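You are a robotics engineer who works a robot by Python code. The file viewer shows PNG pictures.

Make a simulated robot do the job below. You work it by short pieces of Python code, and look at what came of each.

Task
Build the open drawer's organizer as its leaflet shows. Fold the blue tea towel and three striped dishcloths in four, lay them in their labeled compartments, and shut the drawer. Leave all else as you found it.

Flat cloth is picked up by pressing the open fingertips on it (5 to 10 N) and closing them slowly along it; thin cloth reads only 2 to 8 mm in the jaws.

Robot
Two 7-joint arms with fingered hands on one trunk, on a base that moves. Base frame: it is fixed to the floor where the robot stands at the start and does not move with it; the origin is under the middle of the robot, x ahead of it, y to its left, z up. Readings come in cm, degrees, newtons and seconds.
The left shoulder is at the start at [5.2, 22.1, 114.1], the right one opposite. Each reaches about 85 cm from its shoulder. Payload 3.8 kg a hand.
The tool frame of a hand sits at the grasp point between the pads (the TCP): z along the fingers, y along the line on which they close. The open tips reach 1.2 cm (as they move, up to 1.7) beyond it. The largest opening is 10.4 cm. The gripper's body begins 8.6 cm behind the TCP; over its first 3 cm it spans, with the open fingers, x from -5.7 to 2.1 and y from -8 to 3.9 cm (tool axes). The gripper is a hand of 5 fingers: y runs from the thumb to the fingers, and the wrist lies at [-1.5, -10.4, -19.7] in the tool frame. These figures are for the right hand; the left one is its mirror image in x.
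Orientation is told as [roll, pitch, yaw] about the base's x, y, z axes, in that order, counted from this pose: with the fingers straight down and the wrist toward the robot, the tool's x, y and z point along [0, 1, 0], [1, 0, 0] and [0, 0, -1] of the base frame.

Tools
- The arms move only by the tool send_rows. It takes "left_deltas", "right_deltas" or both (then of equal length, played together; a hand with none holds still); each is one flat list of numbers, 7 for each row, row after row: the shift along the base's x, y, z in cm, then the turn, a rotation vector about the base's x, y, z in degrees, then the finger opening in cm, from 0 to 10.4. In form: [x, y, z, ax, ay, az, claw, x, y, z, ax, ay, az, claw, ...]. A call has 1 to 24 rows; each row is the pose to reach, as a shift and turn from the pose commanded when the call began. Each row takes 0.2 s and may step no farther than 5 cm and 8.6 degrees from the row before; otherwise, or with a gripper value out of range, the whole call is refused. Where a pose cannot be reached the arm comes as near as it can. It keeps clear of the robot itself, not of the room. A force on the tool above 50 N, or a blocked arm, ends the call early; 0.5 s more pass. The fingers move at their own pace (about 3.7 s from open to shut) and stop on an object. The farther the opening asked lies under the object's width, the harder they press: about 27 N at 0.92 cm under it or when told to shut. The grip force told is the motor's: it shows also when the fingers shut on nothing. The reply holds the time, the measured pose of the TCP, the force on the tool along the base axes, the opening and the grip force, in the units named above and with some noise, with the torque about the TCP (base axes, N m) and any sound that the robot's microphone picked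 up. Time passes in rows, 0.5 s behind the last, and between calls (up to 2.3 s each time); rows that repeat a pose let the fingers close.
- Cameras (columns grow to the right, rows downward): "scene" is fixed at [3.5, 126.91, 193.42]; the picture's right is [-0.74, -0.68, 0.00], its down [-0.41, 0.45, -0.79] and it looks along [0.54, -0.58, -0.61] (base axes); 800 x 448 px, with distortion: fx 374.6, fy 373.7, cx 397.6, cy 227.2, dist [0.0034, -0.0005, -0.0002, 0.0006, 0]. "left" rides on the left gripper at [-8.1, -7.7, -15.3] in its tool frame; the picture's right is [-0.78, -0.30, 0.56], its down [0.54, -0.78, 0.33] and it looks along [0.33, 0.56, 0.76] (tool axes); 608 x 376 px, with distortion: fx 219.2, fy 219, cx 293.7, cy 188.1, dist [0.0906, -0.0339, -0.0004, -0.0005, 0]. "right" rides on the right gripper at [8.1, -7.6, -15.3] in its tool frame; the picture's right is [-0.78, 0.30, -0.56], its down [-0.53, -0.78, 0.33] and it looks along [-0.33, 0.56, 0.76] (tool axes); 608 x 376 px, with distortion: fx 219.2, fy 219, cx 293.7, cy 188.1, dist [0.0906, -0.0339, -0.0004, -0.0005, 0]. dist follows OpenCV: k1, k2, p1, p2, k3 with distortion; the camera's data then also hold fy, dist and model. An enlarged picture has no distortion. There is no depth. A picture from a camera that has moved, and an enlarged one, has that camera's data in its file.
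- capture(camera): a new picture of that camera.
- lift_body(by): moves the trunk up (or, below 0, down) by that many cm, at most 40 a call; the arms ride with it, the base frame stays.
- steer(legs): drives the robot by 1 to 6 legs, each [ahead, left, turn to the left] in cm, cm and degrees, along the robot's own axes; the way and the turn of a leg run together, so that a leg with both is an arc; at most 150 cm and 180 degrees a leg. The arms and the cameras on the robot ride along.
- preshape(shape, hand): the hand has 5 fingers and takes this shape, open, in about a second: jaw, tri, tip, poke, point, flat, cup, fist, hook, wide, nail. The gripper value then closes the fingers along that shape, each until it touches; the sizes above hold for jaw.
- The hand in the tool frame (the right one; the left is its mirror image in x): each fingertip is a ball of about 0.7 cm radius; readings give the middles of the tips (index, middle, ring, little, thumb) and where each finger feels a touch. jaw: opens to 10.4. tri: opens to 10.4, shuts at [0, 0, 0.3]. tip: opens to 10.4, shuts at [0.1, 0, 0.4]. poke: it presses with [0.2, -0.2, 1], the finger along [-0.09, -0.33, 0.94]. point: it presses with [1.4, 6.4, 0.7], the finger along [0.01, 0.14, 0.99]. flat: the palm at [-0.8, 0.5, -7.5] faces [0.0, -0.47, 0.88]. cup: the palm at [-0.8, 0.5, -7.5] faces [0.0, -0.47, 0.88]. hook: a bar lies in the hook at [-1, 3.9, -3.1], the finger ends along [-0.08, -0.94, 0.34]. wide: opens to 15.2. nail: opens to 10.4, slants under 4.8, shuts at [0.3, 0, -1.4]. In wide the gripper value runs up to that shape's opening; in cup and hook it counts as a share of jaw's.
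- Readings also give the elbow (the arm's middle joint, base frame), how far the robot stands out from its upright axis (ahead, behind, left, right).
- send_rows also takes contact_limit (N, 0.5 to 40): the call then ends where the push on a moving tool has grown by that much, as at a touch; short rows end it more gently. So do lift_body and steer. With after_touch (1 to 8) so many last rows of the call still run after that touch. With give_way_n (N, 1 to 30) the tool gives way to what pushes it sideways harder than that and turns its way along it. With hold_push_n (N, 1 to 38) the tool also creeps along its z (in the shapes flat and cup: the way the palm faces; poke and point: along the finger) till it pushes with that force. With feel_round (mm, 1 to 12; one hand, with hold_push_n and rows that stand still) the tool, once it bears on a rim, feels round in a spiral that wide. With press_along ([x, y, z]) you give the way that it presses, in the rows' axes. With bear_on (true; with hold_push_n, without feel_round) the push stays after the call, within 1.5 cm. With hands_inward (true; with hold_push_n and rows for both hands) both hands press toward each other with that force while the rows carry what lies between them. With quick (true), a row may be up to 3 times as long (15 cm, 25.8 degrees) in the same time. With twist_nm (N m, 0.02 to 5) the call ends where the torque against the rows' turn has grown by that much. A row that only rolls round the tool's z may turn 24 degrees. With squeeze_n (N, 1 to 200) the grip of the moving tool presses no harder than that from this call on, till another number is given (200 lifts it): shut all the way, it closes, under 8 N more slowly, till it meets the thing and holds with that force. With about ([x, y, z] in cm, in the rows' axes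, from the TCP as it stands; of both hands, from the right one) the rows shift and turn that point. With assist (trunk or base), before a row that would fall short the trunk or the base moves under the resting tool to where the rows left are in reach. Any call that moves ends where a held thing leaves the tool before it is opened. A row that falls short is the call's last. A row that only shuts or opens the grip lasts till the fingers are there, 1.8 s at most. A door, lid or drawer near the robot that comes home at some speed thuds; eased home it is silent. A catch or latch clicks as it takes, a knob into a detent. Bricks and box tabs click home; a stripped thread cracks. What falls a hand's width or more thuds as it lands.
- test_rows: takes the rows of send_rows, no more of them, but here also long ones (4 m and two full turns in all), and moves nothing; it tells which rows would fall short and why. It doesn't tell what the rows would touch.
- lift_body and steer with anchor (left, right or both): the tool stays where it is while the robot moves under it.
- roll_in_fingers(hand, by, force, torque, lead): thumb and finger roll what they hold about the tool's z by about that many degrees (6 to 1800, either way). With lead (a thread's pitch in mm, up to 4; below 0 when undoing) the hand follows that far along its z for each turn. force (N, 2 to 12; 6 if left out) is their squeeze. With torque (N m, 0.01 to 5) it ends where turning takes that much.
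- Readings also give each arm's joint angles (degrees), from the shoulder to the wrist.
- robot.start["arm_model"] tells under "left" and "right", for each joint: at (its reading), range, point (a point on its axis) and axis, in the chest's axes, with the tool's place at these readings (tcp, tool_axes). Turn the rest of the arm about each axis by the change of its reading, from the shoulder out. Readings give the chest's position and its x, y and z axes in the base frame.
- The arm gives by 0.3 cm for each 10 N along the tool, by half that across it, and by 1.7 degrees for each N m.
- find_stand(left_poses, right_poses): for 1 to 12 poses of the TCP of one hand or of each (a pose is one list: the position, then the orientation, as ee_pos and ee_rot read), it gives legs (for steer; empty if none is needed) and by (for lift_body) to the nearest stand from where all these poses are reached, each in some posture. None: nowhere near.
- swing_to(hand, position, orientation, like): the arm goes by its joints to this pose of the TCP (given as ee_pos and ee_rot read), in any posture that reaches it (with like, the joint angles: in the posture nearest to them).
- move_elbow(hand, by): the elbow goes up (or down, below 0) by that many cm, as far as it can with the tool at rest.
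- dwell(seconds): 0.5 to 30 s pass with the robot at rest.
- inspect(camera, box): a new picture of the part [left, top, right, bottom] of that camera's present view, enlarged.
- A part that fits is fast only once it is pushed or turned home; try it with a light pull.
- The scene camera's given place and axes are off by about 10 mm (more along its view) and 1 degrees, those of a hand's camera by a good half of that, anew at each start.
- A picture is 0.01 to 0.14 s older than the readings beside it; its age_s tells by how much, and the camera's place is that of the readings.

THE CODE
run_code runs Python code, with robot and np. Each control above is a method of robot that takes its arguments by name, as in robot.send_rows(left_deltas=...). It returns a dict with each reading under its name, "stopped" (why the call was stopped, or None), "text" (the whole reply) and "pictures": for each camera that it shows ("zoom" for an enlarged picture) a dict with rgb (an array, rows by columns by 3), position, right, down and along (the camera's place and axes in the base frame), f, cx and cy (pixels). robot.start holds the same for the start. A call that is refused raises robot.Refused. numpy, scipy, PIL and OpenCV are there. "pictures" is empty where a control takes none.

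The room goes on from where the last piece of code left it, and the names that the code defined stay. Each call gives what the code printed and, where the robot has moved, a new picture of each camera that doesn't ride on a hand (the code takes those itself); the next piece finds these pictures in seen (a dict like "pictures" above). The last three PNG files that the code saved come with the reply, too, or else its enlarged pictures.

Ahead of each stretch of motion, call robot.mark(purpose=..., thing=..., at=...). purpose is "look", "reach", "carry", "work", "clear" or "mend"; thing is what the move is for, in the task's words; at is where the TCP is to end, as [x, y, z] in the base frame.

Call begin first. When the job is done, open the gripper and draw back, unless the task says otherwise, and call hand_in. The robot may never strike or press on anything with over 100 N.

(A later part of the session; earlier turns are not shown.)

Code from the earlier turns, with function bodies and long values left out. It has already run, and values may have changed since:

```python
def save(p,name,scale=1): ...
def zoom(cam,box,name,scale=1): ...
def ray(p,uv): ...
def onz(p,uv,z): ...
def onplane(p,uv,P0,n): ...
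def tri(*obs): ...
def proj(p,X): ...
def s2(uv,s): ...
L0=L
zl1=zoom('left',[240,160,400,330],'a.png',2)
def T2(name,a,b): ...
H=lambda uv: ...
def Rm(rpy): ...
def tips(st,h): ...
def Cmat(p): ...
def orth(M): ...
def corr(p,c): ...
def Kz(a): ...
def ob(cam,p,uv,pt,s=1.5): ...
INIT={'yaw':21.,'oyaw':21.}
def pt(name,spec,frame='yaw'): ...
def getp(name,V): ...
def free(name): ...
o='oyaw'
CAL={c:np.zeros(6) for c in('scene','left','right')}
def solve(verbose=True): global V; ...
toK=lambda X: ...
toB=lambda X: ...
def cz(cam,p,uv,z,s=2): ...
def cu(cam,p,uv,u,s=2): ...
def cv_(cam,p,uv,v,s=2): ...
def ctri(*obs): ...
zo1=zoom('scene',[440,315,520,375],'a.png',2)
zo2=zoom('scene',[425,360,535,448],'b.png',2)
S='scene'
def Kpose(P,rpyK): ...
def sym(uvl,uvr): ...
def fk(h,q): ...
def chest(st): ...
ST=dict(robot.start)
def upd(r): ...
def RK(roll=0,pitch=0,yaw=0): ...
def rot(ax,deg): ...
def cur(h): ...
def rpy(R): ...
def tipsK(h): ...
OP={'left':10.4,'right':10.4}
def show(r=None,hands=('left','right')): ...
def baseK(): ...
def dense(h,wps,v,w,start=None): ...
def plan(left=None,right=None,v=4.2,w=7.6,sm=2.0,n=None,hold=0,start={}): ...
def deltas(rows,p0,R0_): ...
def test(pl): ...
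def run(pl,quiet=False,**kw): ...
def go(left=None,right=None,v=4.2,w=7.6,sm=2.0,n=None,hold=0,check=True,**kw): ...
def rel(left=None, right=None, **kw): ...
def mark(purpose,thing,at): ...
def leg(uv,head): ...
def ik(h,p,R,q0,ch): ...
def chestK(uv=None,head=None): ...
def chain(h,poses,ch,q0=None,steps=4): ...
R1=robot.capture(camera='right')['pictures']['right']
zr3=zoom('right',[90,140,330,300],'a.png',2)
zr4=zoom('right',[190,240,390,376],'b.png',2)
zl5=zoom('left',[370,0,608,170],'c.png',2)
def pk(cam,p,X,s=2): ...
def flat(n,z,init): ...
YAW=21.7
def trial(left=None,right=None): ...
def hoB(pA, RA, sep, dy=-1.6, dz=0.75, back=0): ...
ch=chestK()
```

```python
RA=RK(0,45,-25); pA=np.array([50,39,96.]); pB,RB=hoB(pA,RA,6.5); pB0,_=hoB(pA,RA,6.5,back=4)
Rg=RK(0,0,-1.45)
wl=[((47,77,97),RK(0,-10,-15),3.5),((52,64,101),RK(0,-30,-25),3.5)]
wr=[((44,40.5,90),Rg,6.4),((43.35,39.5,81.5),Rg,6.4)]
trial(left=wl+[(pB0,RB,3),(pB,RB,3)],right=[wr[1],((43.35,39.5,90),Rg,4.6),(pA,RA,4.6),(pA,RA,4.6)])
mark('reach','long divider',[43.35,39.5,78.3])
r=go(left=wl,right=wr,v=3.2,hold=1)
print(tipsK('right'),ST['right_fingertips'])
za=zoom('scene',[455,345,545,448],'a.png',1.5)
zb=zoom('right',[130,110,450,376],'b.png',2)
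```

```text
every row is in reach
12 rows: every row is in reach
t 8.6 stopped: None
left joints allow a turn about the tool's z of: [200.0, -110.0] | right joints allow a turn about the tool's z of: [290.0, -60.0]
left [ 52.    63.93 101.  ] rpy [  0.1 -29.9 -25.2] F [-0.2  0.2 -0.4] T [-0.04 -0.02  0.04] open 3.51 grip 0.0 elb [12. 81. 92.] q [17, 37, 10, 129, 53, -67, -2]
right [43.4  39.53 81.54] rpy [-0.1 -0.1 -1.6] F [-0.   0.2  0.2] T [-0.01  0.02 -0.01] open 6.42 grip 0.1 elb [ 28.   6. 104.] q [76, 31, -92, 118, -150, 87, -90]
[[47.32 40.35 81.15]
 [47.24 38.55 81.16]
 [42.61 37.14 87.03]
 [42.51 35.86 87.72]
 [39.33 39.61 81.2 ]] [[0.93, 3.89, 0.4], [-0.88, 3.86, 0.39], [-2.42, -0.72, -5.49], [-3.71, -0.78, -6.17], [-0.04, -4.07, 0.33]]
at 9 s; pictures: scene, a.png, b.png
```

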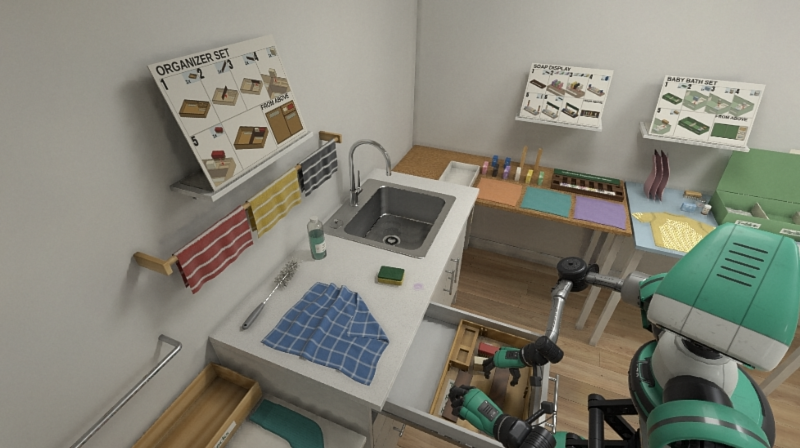

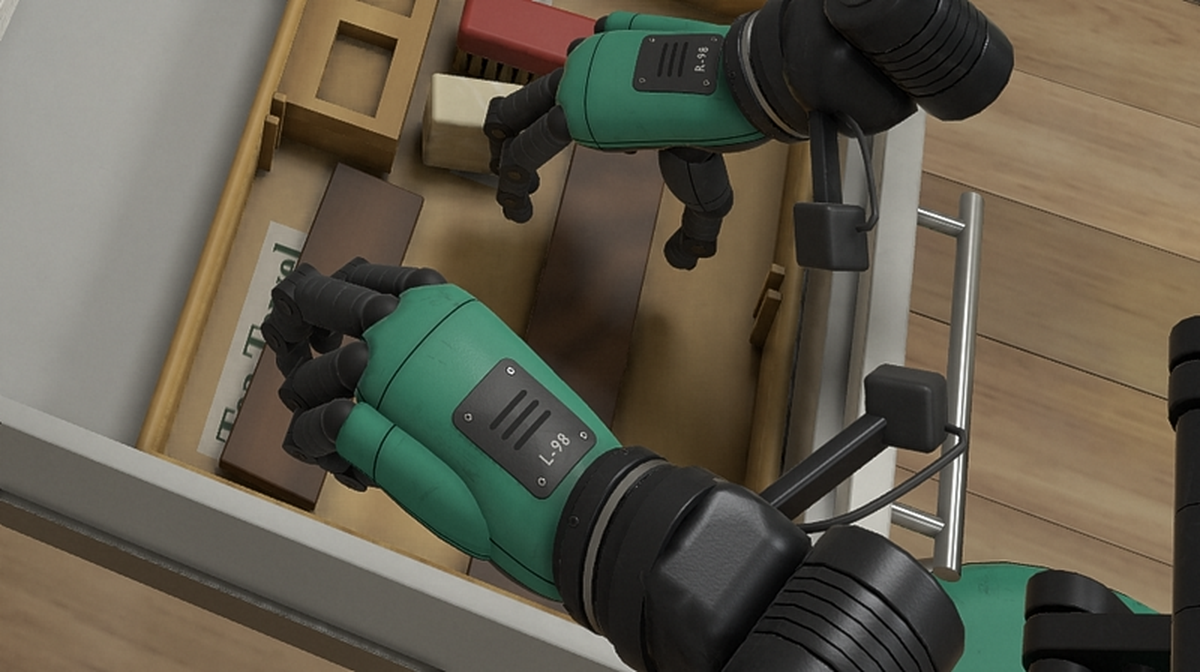

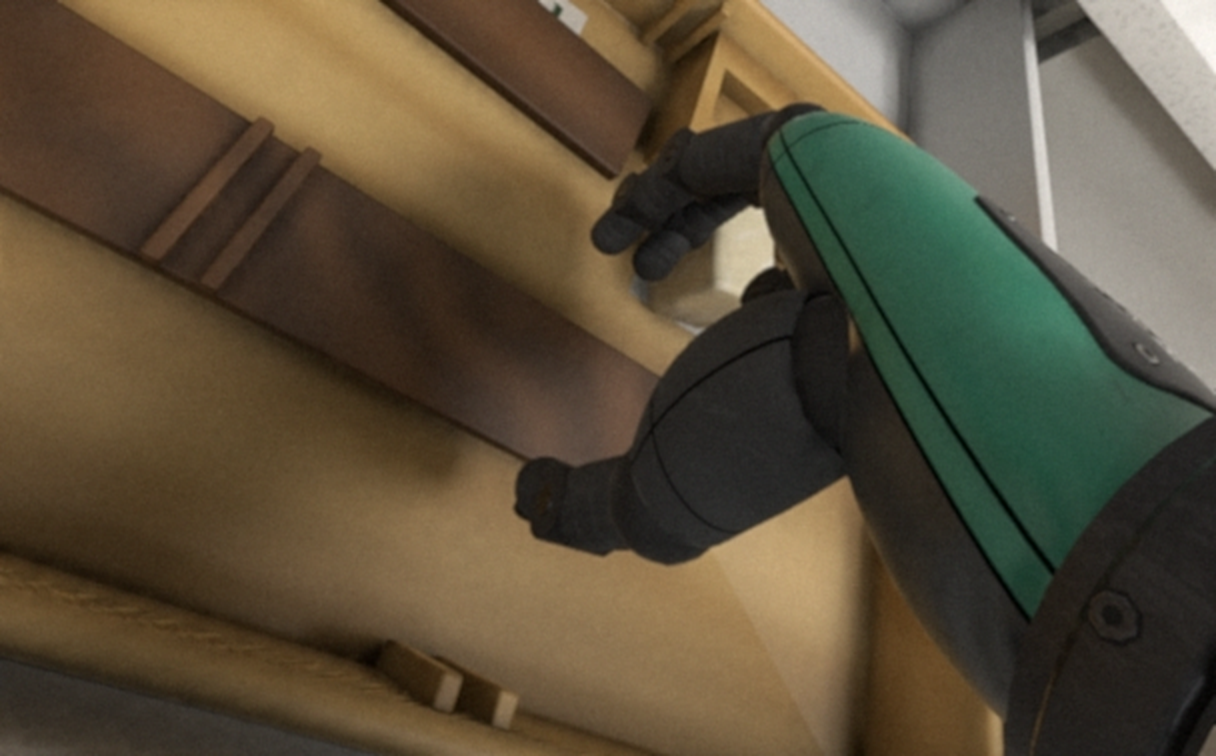

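```python
print([cz('right',zb,uv,77.79) for uv in [(330,170),(655,374),(10,187),(520,450)]])
print('near ribs',[cz('right',zb,uv,81.44) for uv in [(450,692),(505,708)]])
print(pk(S,za,tipsK('right')[[0,4]],1.5))
r=rel(right=[[0,0,-x,6.4] for x in (0.6,1.2,1.8,2.3,2.7,3.0,3.3,3.6,3.8)],contact_limit=2.5)
print(r['text'])
```

```text
[array([45.94, 48.18, 77.79]), array([45.54, 34.99, 77.79]), array([41.32, 53.61, 77.79]), array([40.98, 39.04, 77.79])]
near ribs [array([35.04, 40.19, 81.44]), array([35.05, 38.81, 81.44])]
[[524.31 214.65]
 [689.   257.44]]
t 10.8 stopped: stopped in row 8 (right hand): the force on the tool changed by as much as was asked; the commanded pose now lies on the row's line, as far along as the tool got
right_touch: [-, [-0.98, 3.91, 1.19], -, -, -] | right joints allow a turn about the tool's z of: [290.0, -60.0] | stopped in row 8 (right hand): the force on the tool changed by as much as was asked; the commanded pose now lies on the row's line, as far along as the tool got
right [43.36 39.5  78.61] rpy [-0.1 -0.2 -1.7] F [-0.  -0.1  0.9] T [-0.01 -0.06 -0.01] open 6.42 grip 0.1 elb [ 28.   6. 103.] q [74, 31, -94, 116, -154, 84, -88]
time: 10.8
left_ee_pos: [24.67, 78.63, 101.0]
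left_ee_rot: [0.1, -29.9, -3.5]
left_force: [0.0, -0.1, -0.2]
left_wrist_torque: [-0.01, 0.0, 0.04]
left_opening: 3.51
left_gripper_force: 0.0
left_shape: tri
left_fingertips: [[-0.83, 2.38, 0.42], [0.86, 2.44, 0.4], [2.51, -0.71, -5.46], [3.66, -0.82, -6.24], [0.03, -2.6, 0.29]]
left_joint angles: [16.9, 36.8, 9.9, 128.6, 52.8, -66.6, -2.1]
left_elbow: [-19.2, 79.39, 91.7]
right_ee_pos: [25.68, 52.73, 78.61]
right_ee_rot: [-0.1, -0.2, 20.0]
right_force: [0.0, -0.1, 0.9]
right_wrist_torque: [0.01, -0.06, -0.01]
right_opening: 6.42
right_gripper_force: 0.1
right_shape: tri
right_fingertips: [[0.93, 3.89, 0.4], [-0.88, 3.86, 0.39], [-2.42, -0.72, -5.49], [-3.71, -0.78, -6.17], [-0.04, -4.07, 0.33]]
right_touch: [-, [-0.98, 3.91, 1.19], -, -, -]
right_joint angles: [74.0, 30.6, -94.5, 115.5, -153.8, 84.1, -88.4]
right_elbow: [23.59, 15.99, 102.91]
right joints allow a turn about the tool's z of: [290.0, -60.0]
trunk travel left (down, up): [-22.0, 23.6]
robot x, y, heading: [-15.81, 38.27, 20.5]
stands out: [57.0, 38.0, 48.0, 40.0]
chest position: [-14.77, 38.36, 114.71]
chest axes: [[0.9262, 0.3473, -0.147], [-0.3511, 0.9363, 0.0], [0.1376, 0.0517, 0.9891]]
stopped in row 8 (right hand): the force on the tool changed by as much as was asked; the commanded pose now lies on the row's line, as far along as the tool got
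at 11 s; pictures: scene
```

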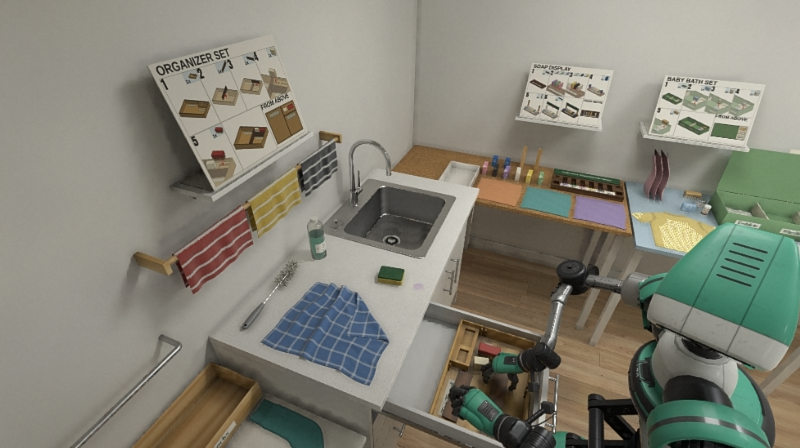

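```python
r=rel(right=[[0,0,0,3.4]]*3,hold_push_n=3,squeeze_n=12)
print(ST['right_fingertips'],ST.get('right_touch'))
zb=zoom('right',[130,110,450,376],'b.png',2)
```

```text
t 12.6 stopped: None
right_touch: [[0.8, 2.28, 0.5], [-0.87, 2.36, 0.53], -, -, [0.0, -2.54, 0.48]] | right joints allow a turn about the tool's z of: [290.0, -60.0]
right [43.36 39.54 78.66] rpy [-0.  -0.1 -1.6] F [0.3 0.5 3.4] T [-0.01  0.04  0.01] open 4.17 grip 11.7 elb [ 28.   6. 103.] q [74, 31, -94, 116, -154, 84, -89]
[[0.81, 2.87, 0.41], [-0.87, 2.82, 0.36], [-2.52, -0.62, -6.44], [-3.61, -0.63, -6.86], [0.06, -2.89, 0.3]] [[0.8, 2.28, 0.5], [-0.87, 2.36, 0.53], None, None, [0.0, -2.54, 0.48]]
at 13 s; pictures: scene, b.png
```

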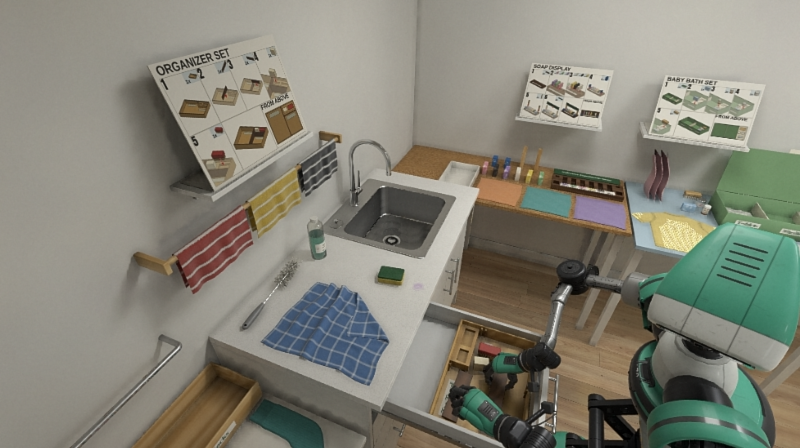

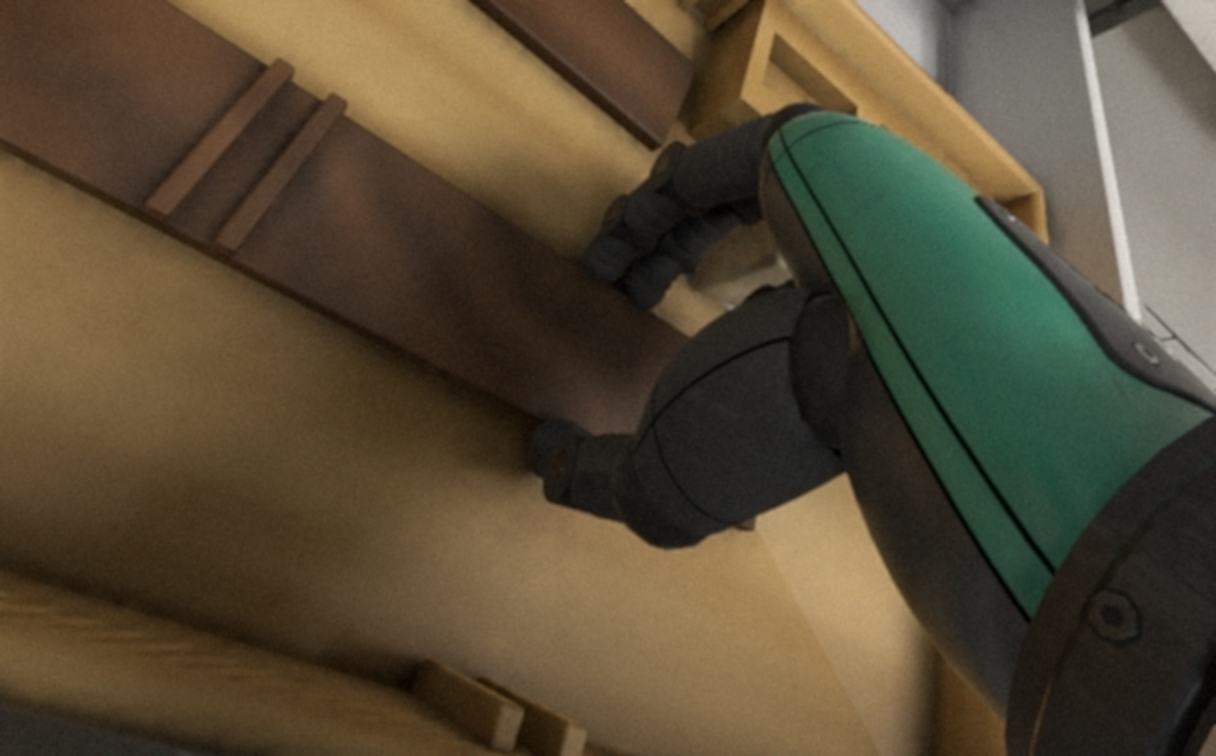

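```python
mark('carry','long divider',pA)
r=rel(right=[[0,0,x,3.4] for x in (0.4,1.0,1.8,2.8,4.2,6,8,9.5,10)])
print(ST['right_fingertips'],ST.get('right_touch'))
zb=zoom('right',[130,110,450,376],'b.png',2)
La=robot.capture(camera='left')['pictures']['left']; save(La,'a.png',2)
```

```text
t 14.0 stopped: stopped in row 6 (right hand): the held thing left the tool; the commanded pose is now the measured one
right joints allow a turn about the tool's z of: [280.0, -60.0] | stopped in row 6 (right hand): the held thing left the tool; the commanded pose is now the measured one
right [43.34 39.55 83.69] rpy [-0.1 -0.2 -1.6] F [0.2 0.  0. ] T [-0.01  0.02 -0.01] open 3.3 grip 0.0 elb [ 29.   6. 105.] q [78, 31, -90, 120, -148, 89, -90]
[[0.95, 2.46, 0.38], [-0.9, 2.43, 0.33], [-2.52, -0.65, -5.79], [-3.71, -0.69, -6.39], [0.05, -2.45, 0.33]] [[0.8, 2.28, 0.5], [-0.87, 2.36, 0.53], None, None, [0.0, -2.54, 0.48]]
at 14 s; pictures: scene, b.png, a.png
```

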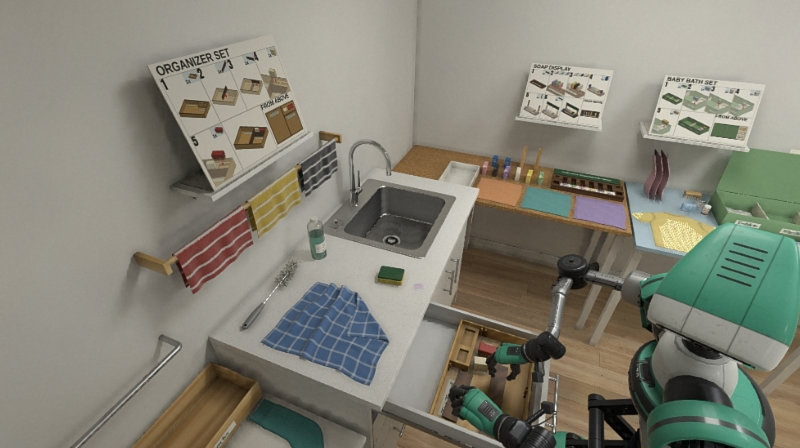

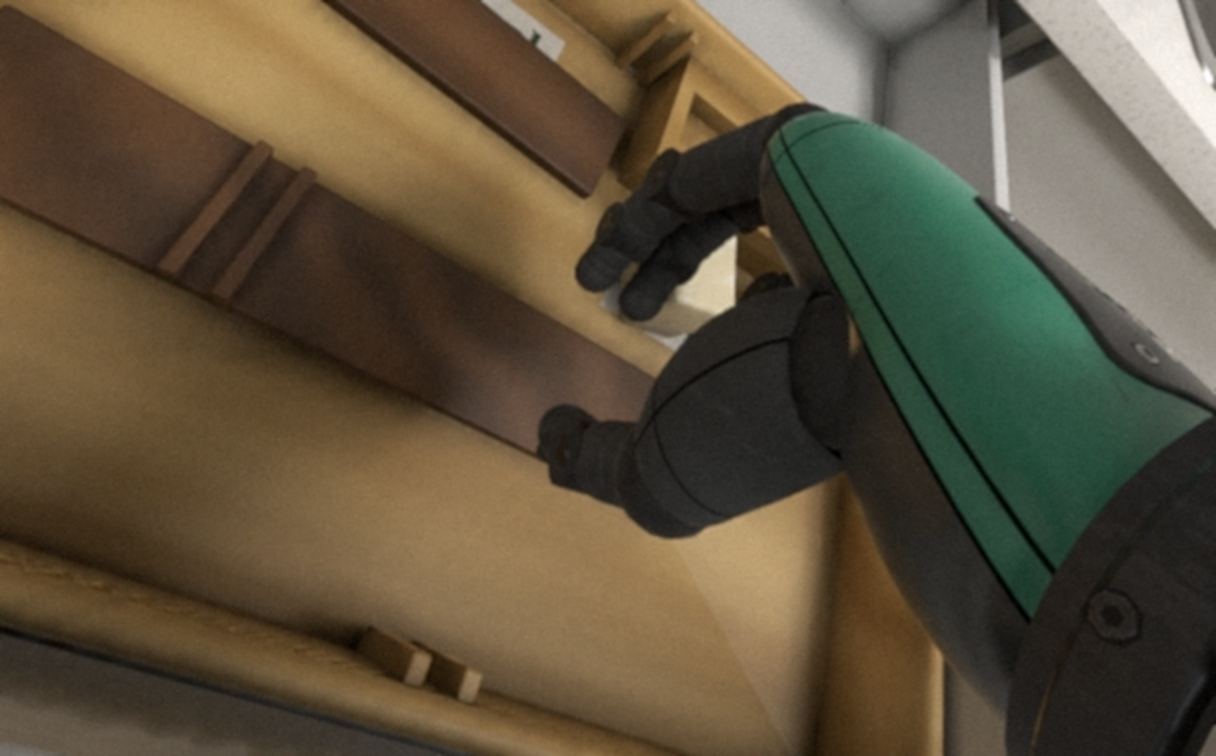

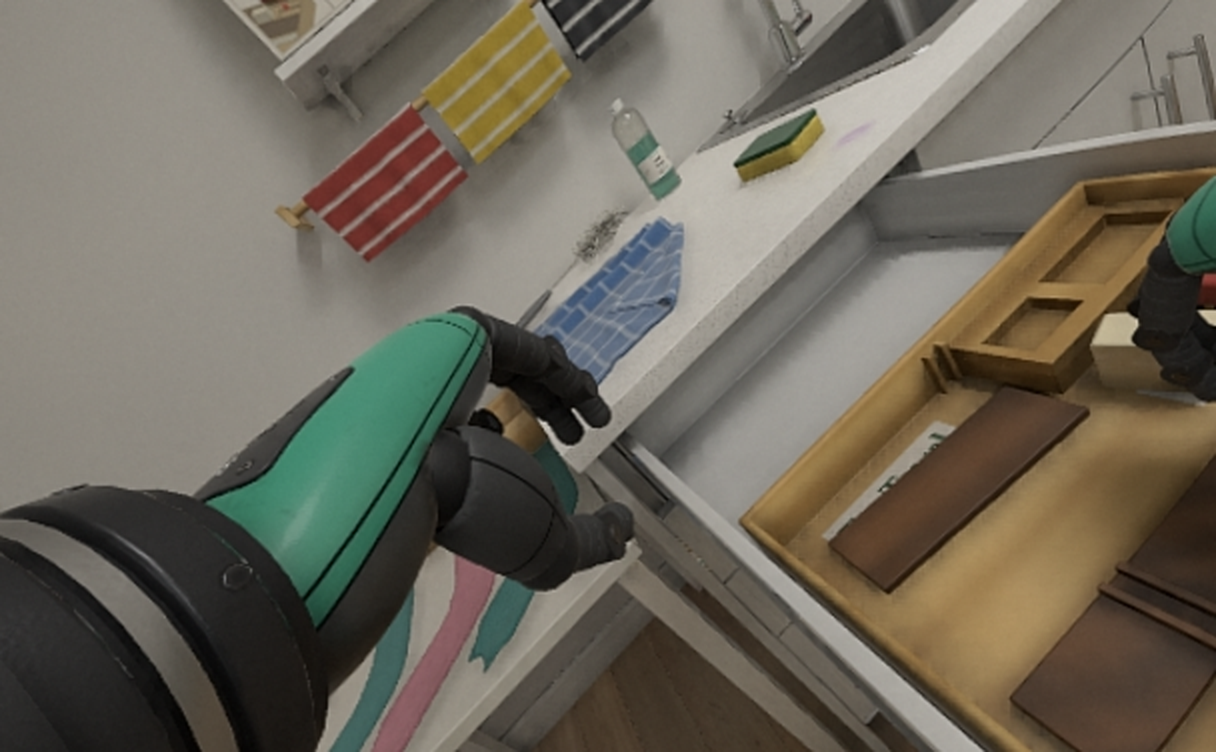

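```python
print([cz('right',zb,uv,77.97) for uv in [(320,183),(650,372),(10,204),(530,451),(8,7)]])
mark('mend','long divider',[43.5,44.7,78])
r=upd(robot.preshape(shape='nail',hand='right')); print(ST['right_opening'],ST['right_fingertips'])
OP['right']=5.5
r=go(right=[((43.5,44.7,81.3),Rg,5.5)],n=8,hold=2)
print(ST['right_opening'],ST['right_fingertips'])
zb=zoom('right',[200,150,380,300],'b.png',2)
za=zoom('scene',[465,345,545,400],'a.png',1.5)
```

```text
[array([46.29, 48.3 , 77.97]), array([46.42, 34.  , 77.97]), array([41.41, 54.  , 77.97]), array([41.54, 37.85, 77.97]), array([46.14, 57.47, 77.97])]
9.48 [[0.03, 5.43, 0.46], [-0.98, -0.49, -4.26], [-2.47, -0.68, -5.44], [-3.61, -0.81, -6.23], [0.01, -5.81, 0.21]]
10 rows: every row is in reach
t 17.5 stopped: None
right joints allow a turn about the tool's z of: [280.0, -70.0]
right [43.53 44.65 81.31] rpy [ 0.   0.  -1.7] F [ 0.1  0.1 -0.2] T [-0.01  0.01  0.  ] open 5.46 grip 0.0 elb [ 30.  11. 103.] q [76, 21, -92, 111, -150, 89, -88]
5.46 [[0.03, 3.4, -0.91], [-0.85, -0.45, -4.61], [-2.39, -0.67, -5.57], [-3.61, -0.81, -6.23], [-0.01, -3.48, -1.0]]
at 18 s; pictures: scene, b.png, a.png
```

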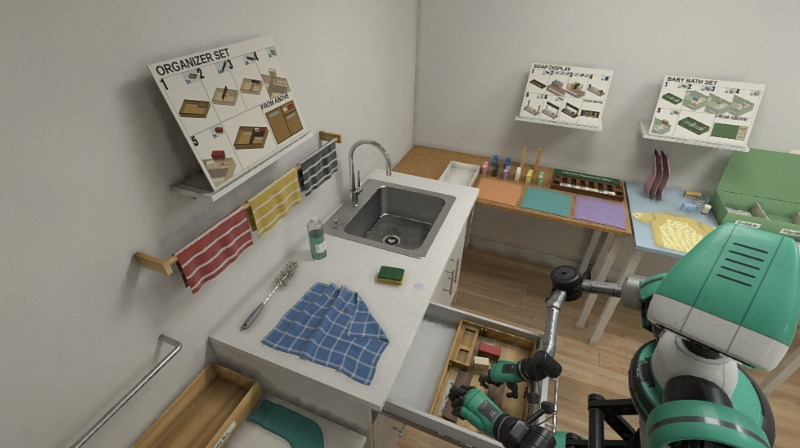

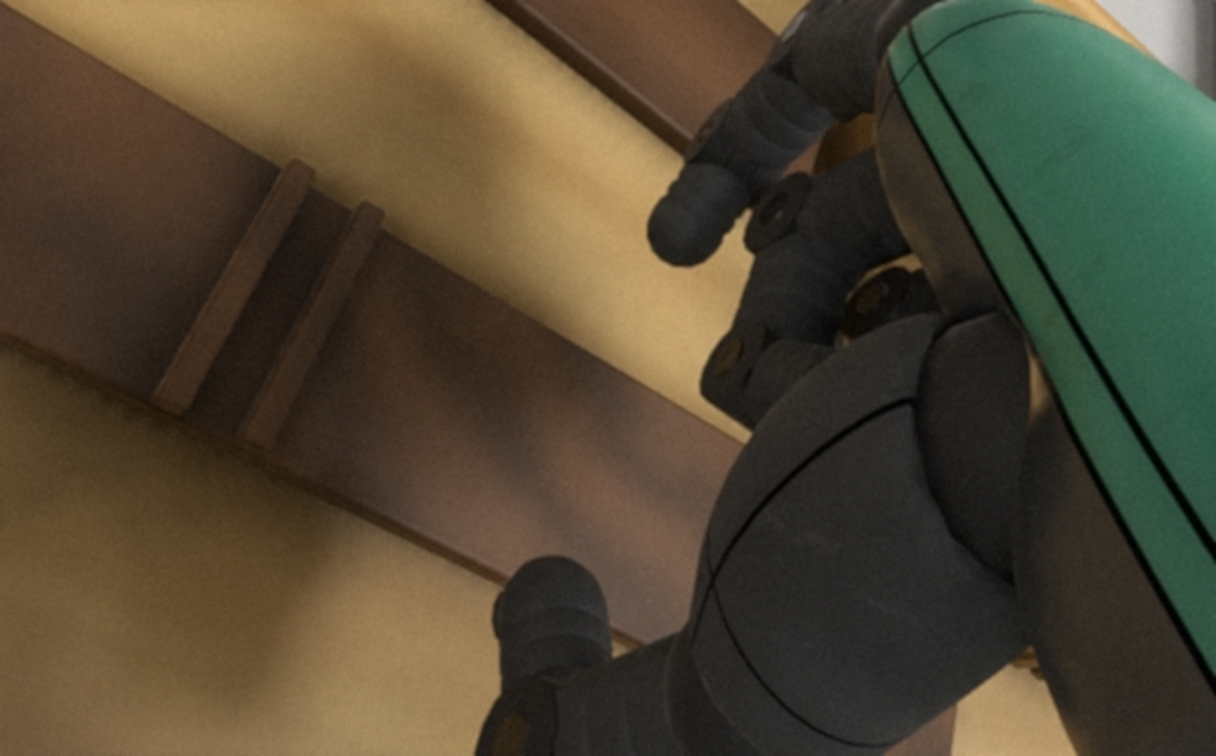

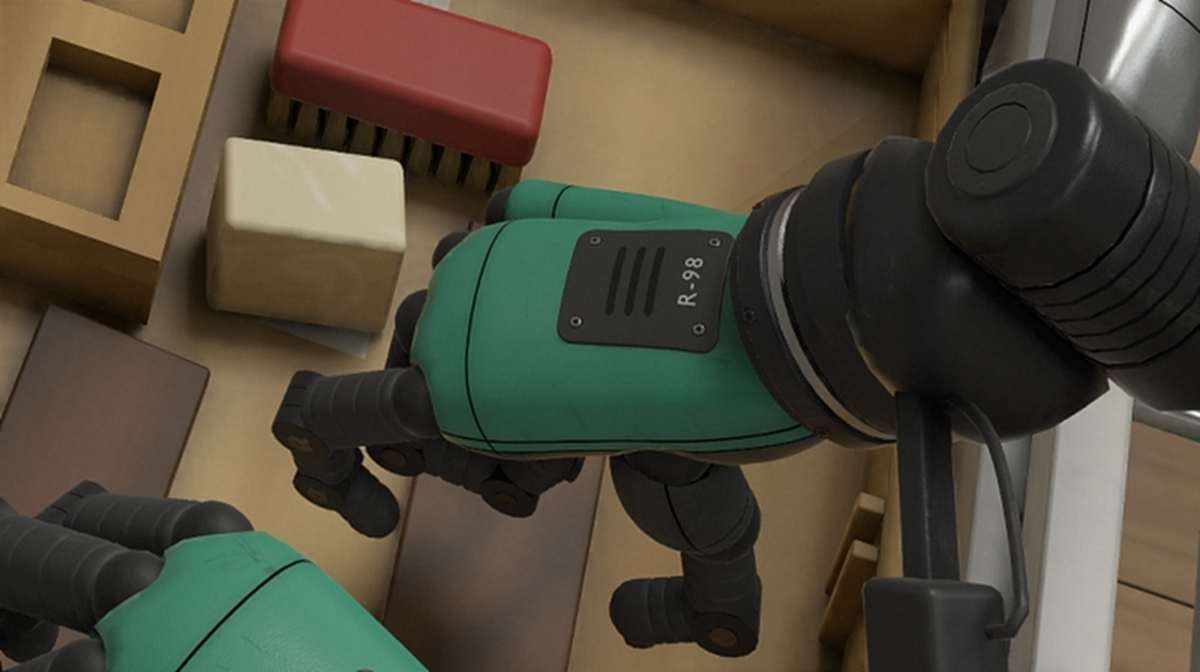

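```python
for z_ in(78.0,):
  print('far',[cz('right',zb,uv,z_) for uv in [(12,0),(280,167),(385,232),(745,443)]])
  print('near',[cz('right',zb,uv,z_) for uv in [(0,335),(300,474),(640,640)]])
print('ribs',[cz('right',zb,uv,78.55) for uv in [(296,157),(314,172),(152,397),(180,412),(366,201),(384,213),(243,438),(271,449)]])
print('scene',[cz(S,za,uv,77.8,1.5) for uv in [(414,478),(386,610),(602,460),(572,660)]])
print(pk(S,za,tipsK('right')[[0,4]],1.5),pk('right',zb,tipsK('right')[[0,4]]))
```

```text
far [array([46.3 , 55.56, 78.  ]), array([46.19, 50.5 , 78.  ]), array([46.15, 48.25, 78.  ]), array([46.24, 39.14, 78.  ])]
near [array([41.36, 52.79, 78.  ]), array([41.48, 47.72, 78.  ]), array([41.51, 40.4 , 78.  ])]
ribs [array([46.24, 50.4 , 78.55]), array([46.17, 50.  , 78.55]), array([41.39, 50.48, 78.55]), array([41.37, 50.  , 78.55]), array([46.21, 48.94, 78.55]), array([46.19, 48.54, 78.55]), array([41.44, 48.94, 78.55]), array([41.48, 48.47, 78.55])]
scene [array([46.38, 40.2 , 77.8 ]), array([46.35, 44.26, 77.8 ]), array([41.72, 37.72, 77.8 ]), array([41.54, 43.78, 77.8 ])]
[[386.62 520.55]
 [655.54 620.3 ]] [[678.49 230.19]
 [547.47 618.25]]
at 18 s; pictures: none, as the robot has not moved
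```

```python
def upd(r):
    for h in('left','right'): ST.pop(h+'_touch',None)
    for k,v in r.items():
        if k!='pictures': ST[k]=v
    return r
Rg=RK(0,0,0)
r=go(right=[((43.8,44.8,79.3),Rg,5.0)],n=4,quiet=True)
r=rel(right=[[0,0,-x,5.0] for x in (0.5,1.0,1.4,1.8,2.1,2.4,2.7,3.0)],contact_limit=3)
print(ST['right_fingertips'])
zb=zoom('right',[200,150,380,300],'b.png',2)
```

```text
4 rows: every row is in reach
t 20.9 stopped: stopped in row 8 (right hand): the force on the tool changed by as much as was asked; the commanded pose now lies on the row's line, as far along as the tool got
right_touch: [[0.41, 2.98, -0.4], -, -, -, [-0.13, -2.7, -1.02]] | right joints allow a turn about the tool's z of: [310.0, -70.0] | stopped in row 8 (right hand): the force on the tool changed by as much as was asked; the commanded pose now lies on the row's line, as far along as the tool got
right [43.78 44.88 76.97] rpy [-0.   0.1  0.1] F [0.  0.1 1.2] T [ 0.   -0.02 -0.01] open 5.01 grip 0.1 elb [ 29.  11. 102.] q [74, 20, -96, 106, -154, 83, -88]
[[0.1, 3.19, -1.16], [-0.85, -0.45, -4.61], [-2.52, -0.73, -5.56], [-3.61, -0.81, -6.23], [0.02, -3.29, -1.28]]
at 21 s; pictures: scene, b.png
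```

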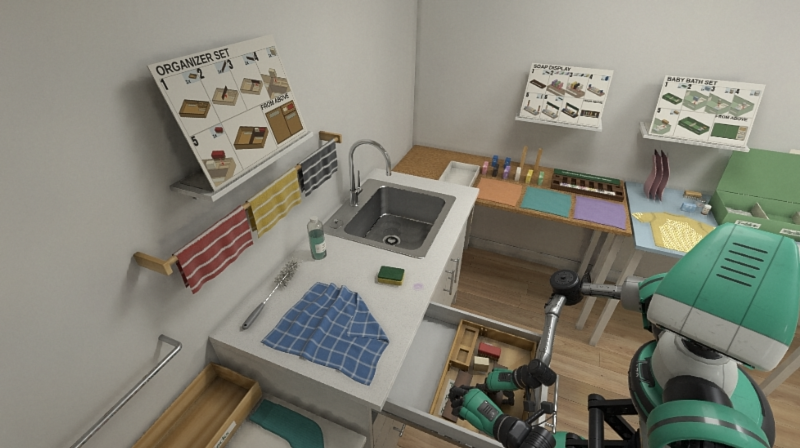

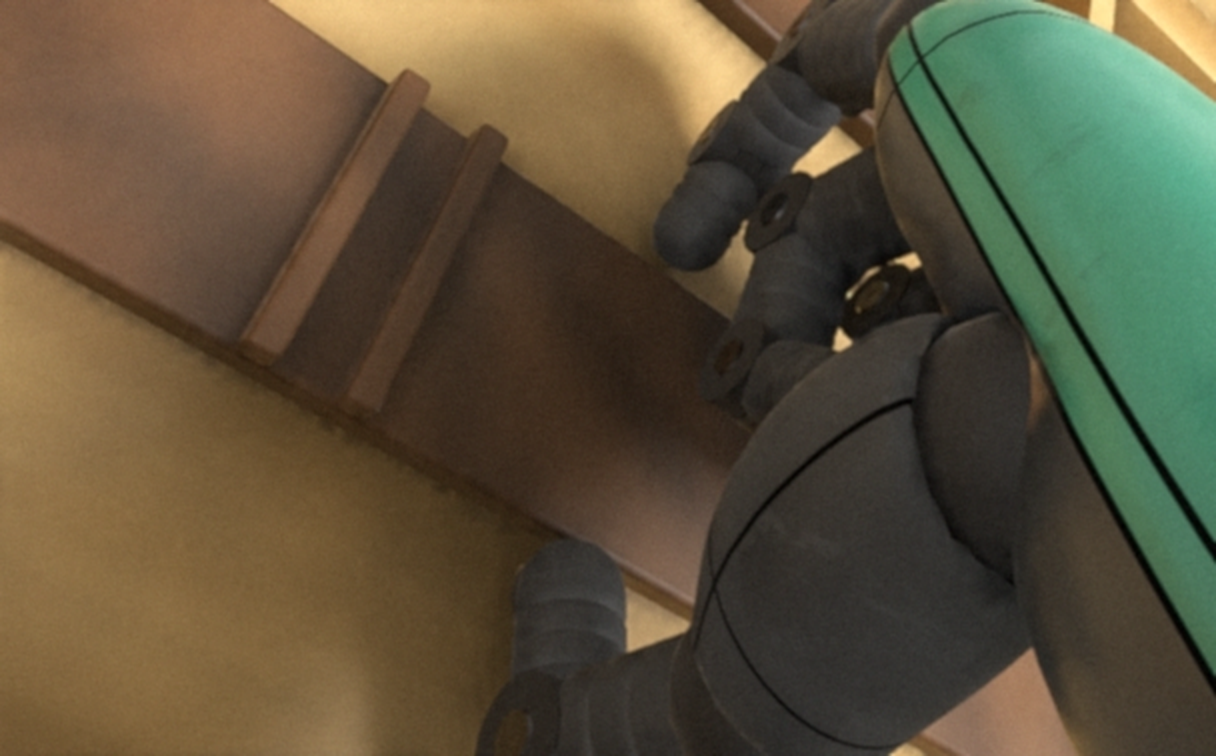

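```python
r=rel(right=[[0,0,0,5.0]]*2+[[0,0,0,0]]*3,hold_push_n=5,squeeze_n=5)
print(ST['right_fingertips'])
zb=zoom('right',[200,150,380,300],'b.png',2)
```

```text
t 23.1 stopped: None
right_touch: [[0.35, 2.53, -1.14], -, -, -, [-0.03, -2.42, -1.13]] | right joints allow a turn about the tool's z of: [310.0, -70.0]
right [43.78 44.84 76.75] rpy [ 0.1 -0.1  0.1] F [ 0.  -0.8  4.7] T [ 0.04 -0.01 -0.04] open 4.35 grip 5.0 elb [ 29.  11. 102.] q [74, 20, -96, 106, -154, 83, -87]
[[0.1, 2.92, -1.4], [-0.9, -0.34, -5.67], [-2.47, -0.62, -6.36], [-3.59, -0.72, -6.88], [0.1, -2.92, -1.43]]
at 23 s; pictures: scene, b.png
```

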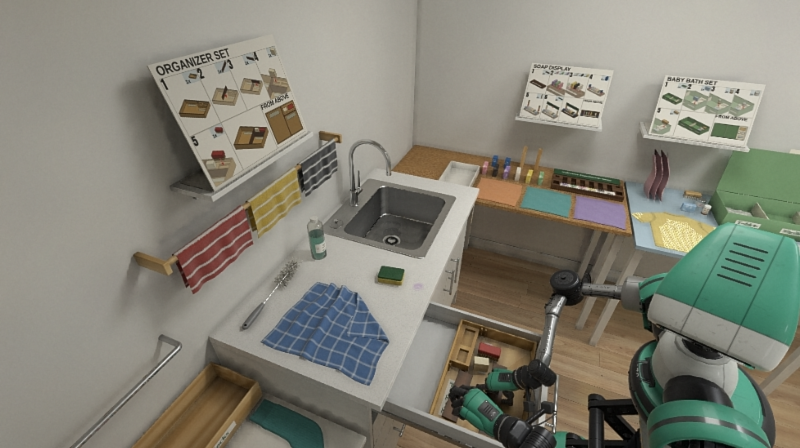

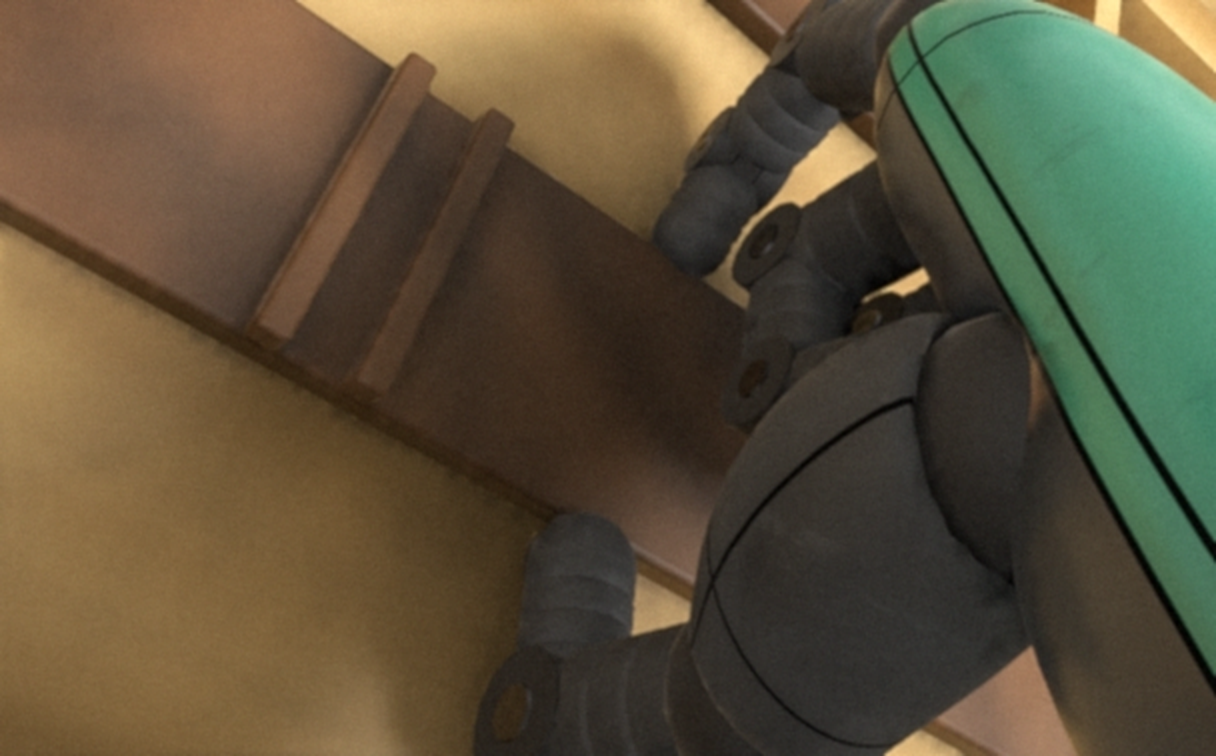

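```python
mark('carry','long divider',pA)
r=rel(right=[[0,0,x,0] for x in (0.3,0.8,1.5,2.3,3.0,3.3)])
print(ST['right_fingertips'])
zb=zoom('right',[200,150,380,300],'b.png',2)
La=robot.capture(camera='left')['pictures']['left']; save(La,'a.png',2)
```

```text
t 24.7 stopped: None
right_touch: [[0.06, 2.46, -1.27], -, -, -, [-0.12, -2.34, -0.75]] | right joints allow a turn about the tool's z of: [290.0, -70.0]
right [43.77 44.8  79.79] rpy [0.  0.  0.2] F [ 0.1  0.1 -0.8] T [-0.02 -0.01 -0.01] open 4.29 grip 4.8 elb [ 30.  11. 103.] q [76, 21, -94, 109, -151, 86, -88]
[[0.1, 2.92, -1.4], [-0.9, -0.34, -5.67], [-2.41, -0.57, -6.35], [-3.74, -0.58, -6.98], [0.23, -2.95, -1.5]]
at 25 s; pictures: scene, b.png, a.png
```

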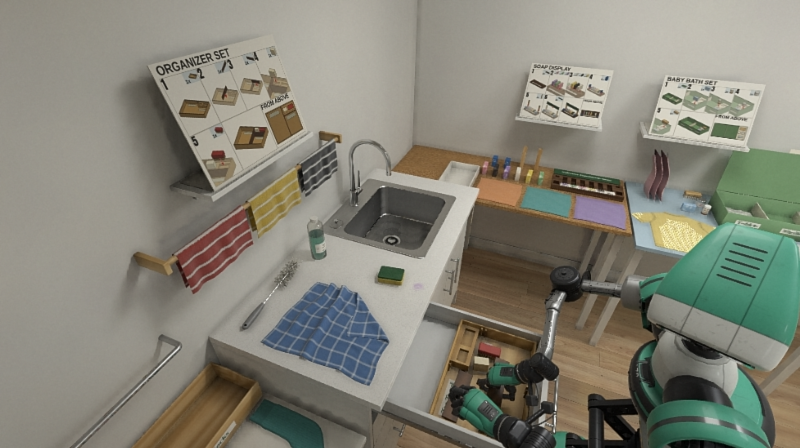

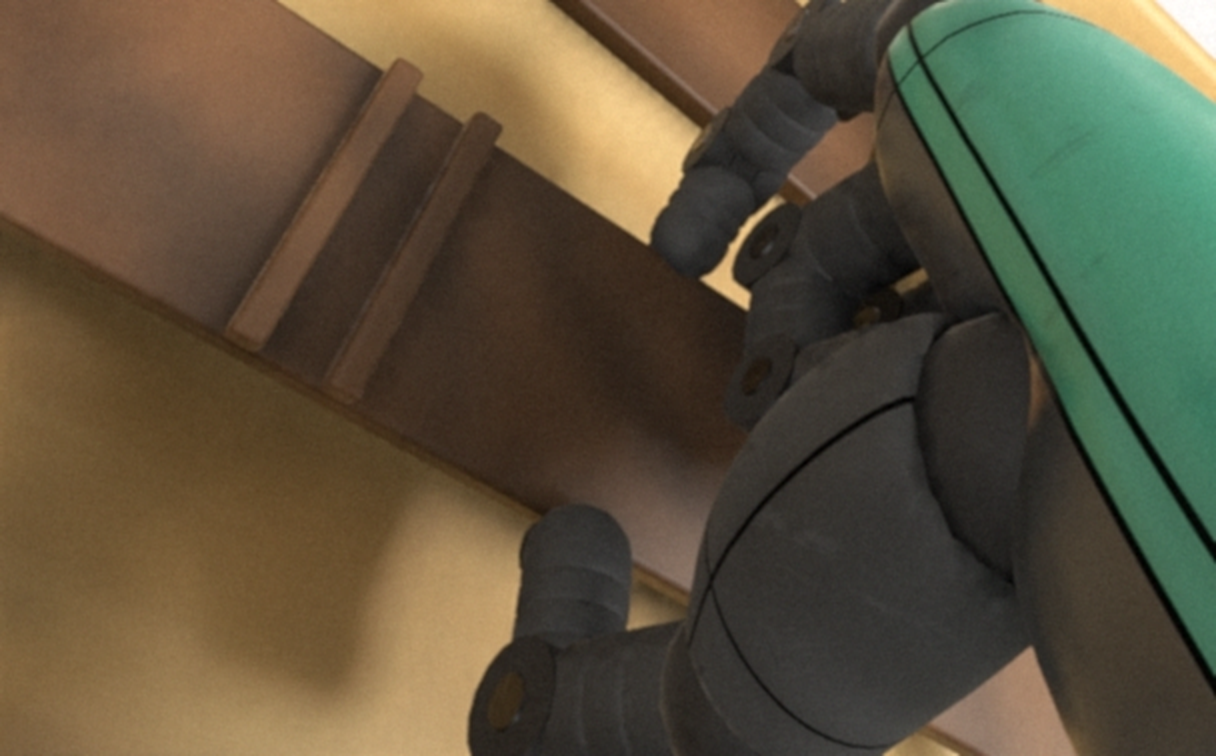

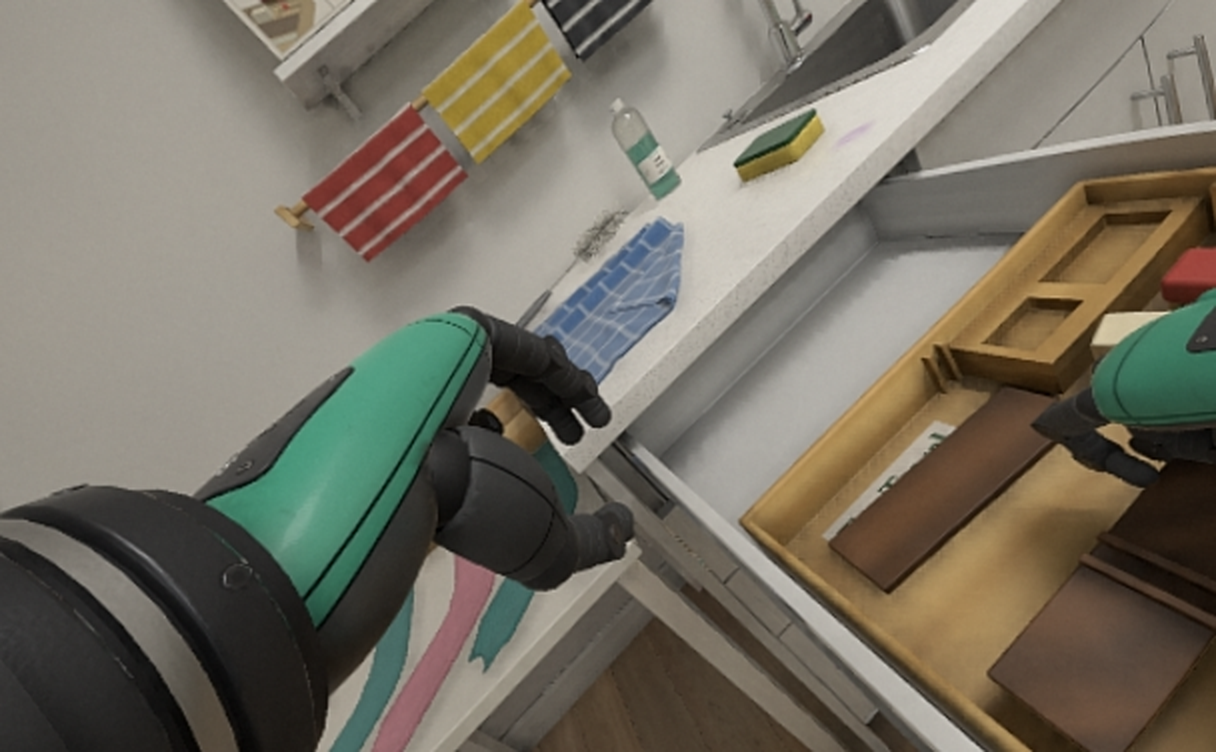

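```python
pB0,RB=hoB(pA,RA,7.6,dy=-1.6,dz=-0.9,back=5)
print(pB0)
r=go(right=[((44.5,44,88),Rg,0,2.2),(pA,RA,0)],left=[((53,60,101.5),RK(0,-35,-25),3.2),(pB0,RB,3.2)],v=2.2,w=5,sm=3)
print(ST['right_fingertips'])
zb=zoom('right',[120,60,420,340],'b.png',2)
La=zoom('left',[200,100,500,330],'a.png',2)
za=zoom('scene',[440,335,560,425],'c.png',2)
```

```text
[ 49.56  47.59 101.3 ]
17 rows: every row is in reach
t 28.7 stopped: None
right_touch: [[0.03, 2.53, -1.32], -, -, -, [-0.13, -2.29, -0.66]] | left joints allow a turn about the tool's z of: [300.0, -30.0] | right joints allow a turn about the tool's z of: [40.0, -70.0]
left [ 49.56  47.61 101.31] rpy [ -0.1 -44.6 -25.2] F [-0.1  0.  -0.5] T [-0.04 -0.01  0.06] open 3.33 grip 0.0 elb [10. 71. 86.] q [13, 18, -15, 140, 15, -55, 9]
right [49.97 39.07 96.07] rpy [  0.1  44.7 -25.1] F [ 0.   0.  -0.8] T [ 0.01  0.01 -0.02] open 4.32 grip 5.3 elb [ 32.  12. 111.] q [91, 18, -73, 72, -94, 104, -103]
[[0.1, 2.92, -1.4], [-0.9, -0.34, -5.67], [-2.41, -0.57, -6.35], [-3.74, -0.58, -6.98], [0.14, -2.79, -1.53]]
at 29 s; pictures: scene, b.png, a.png, c.png
```

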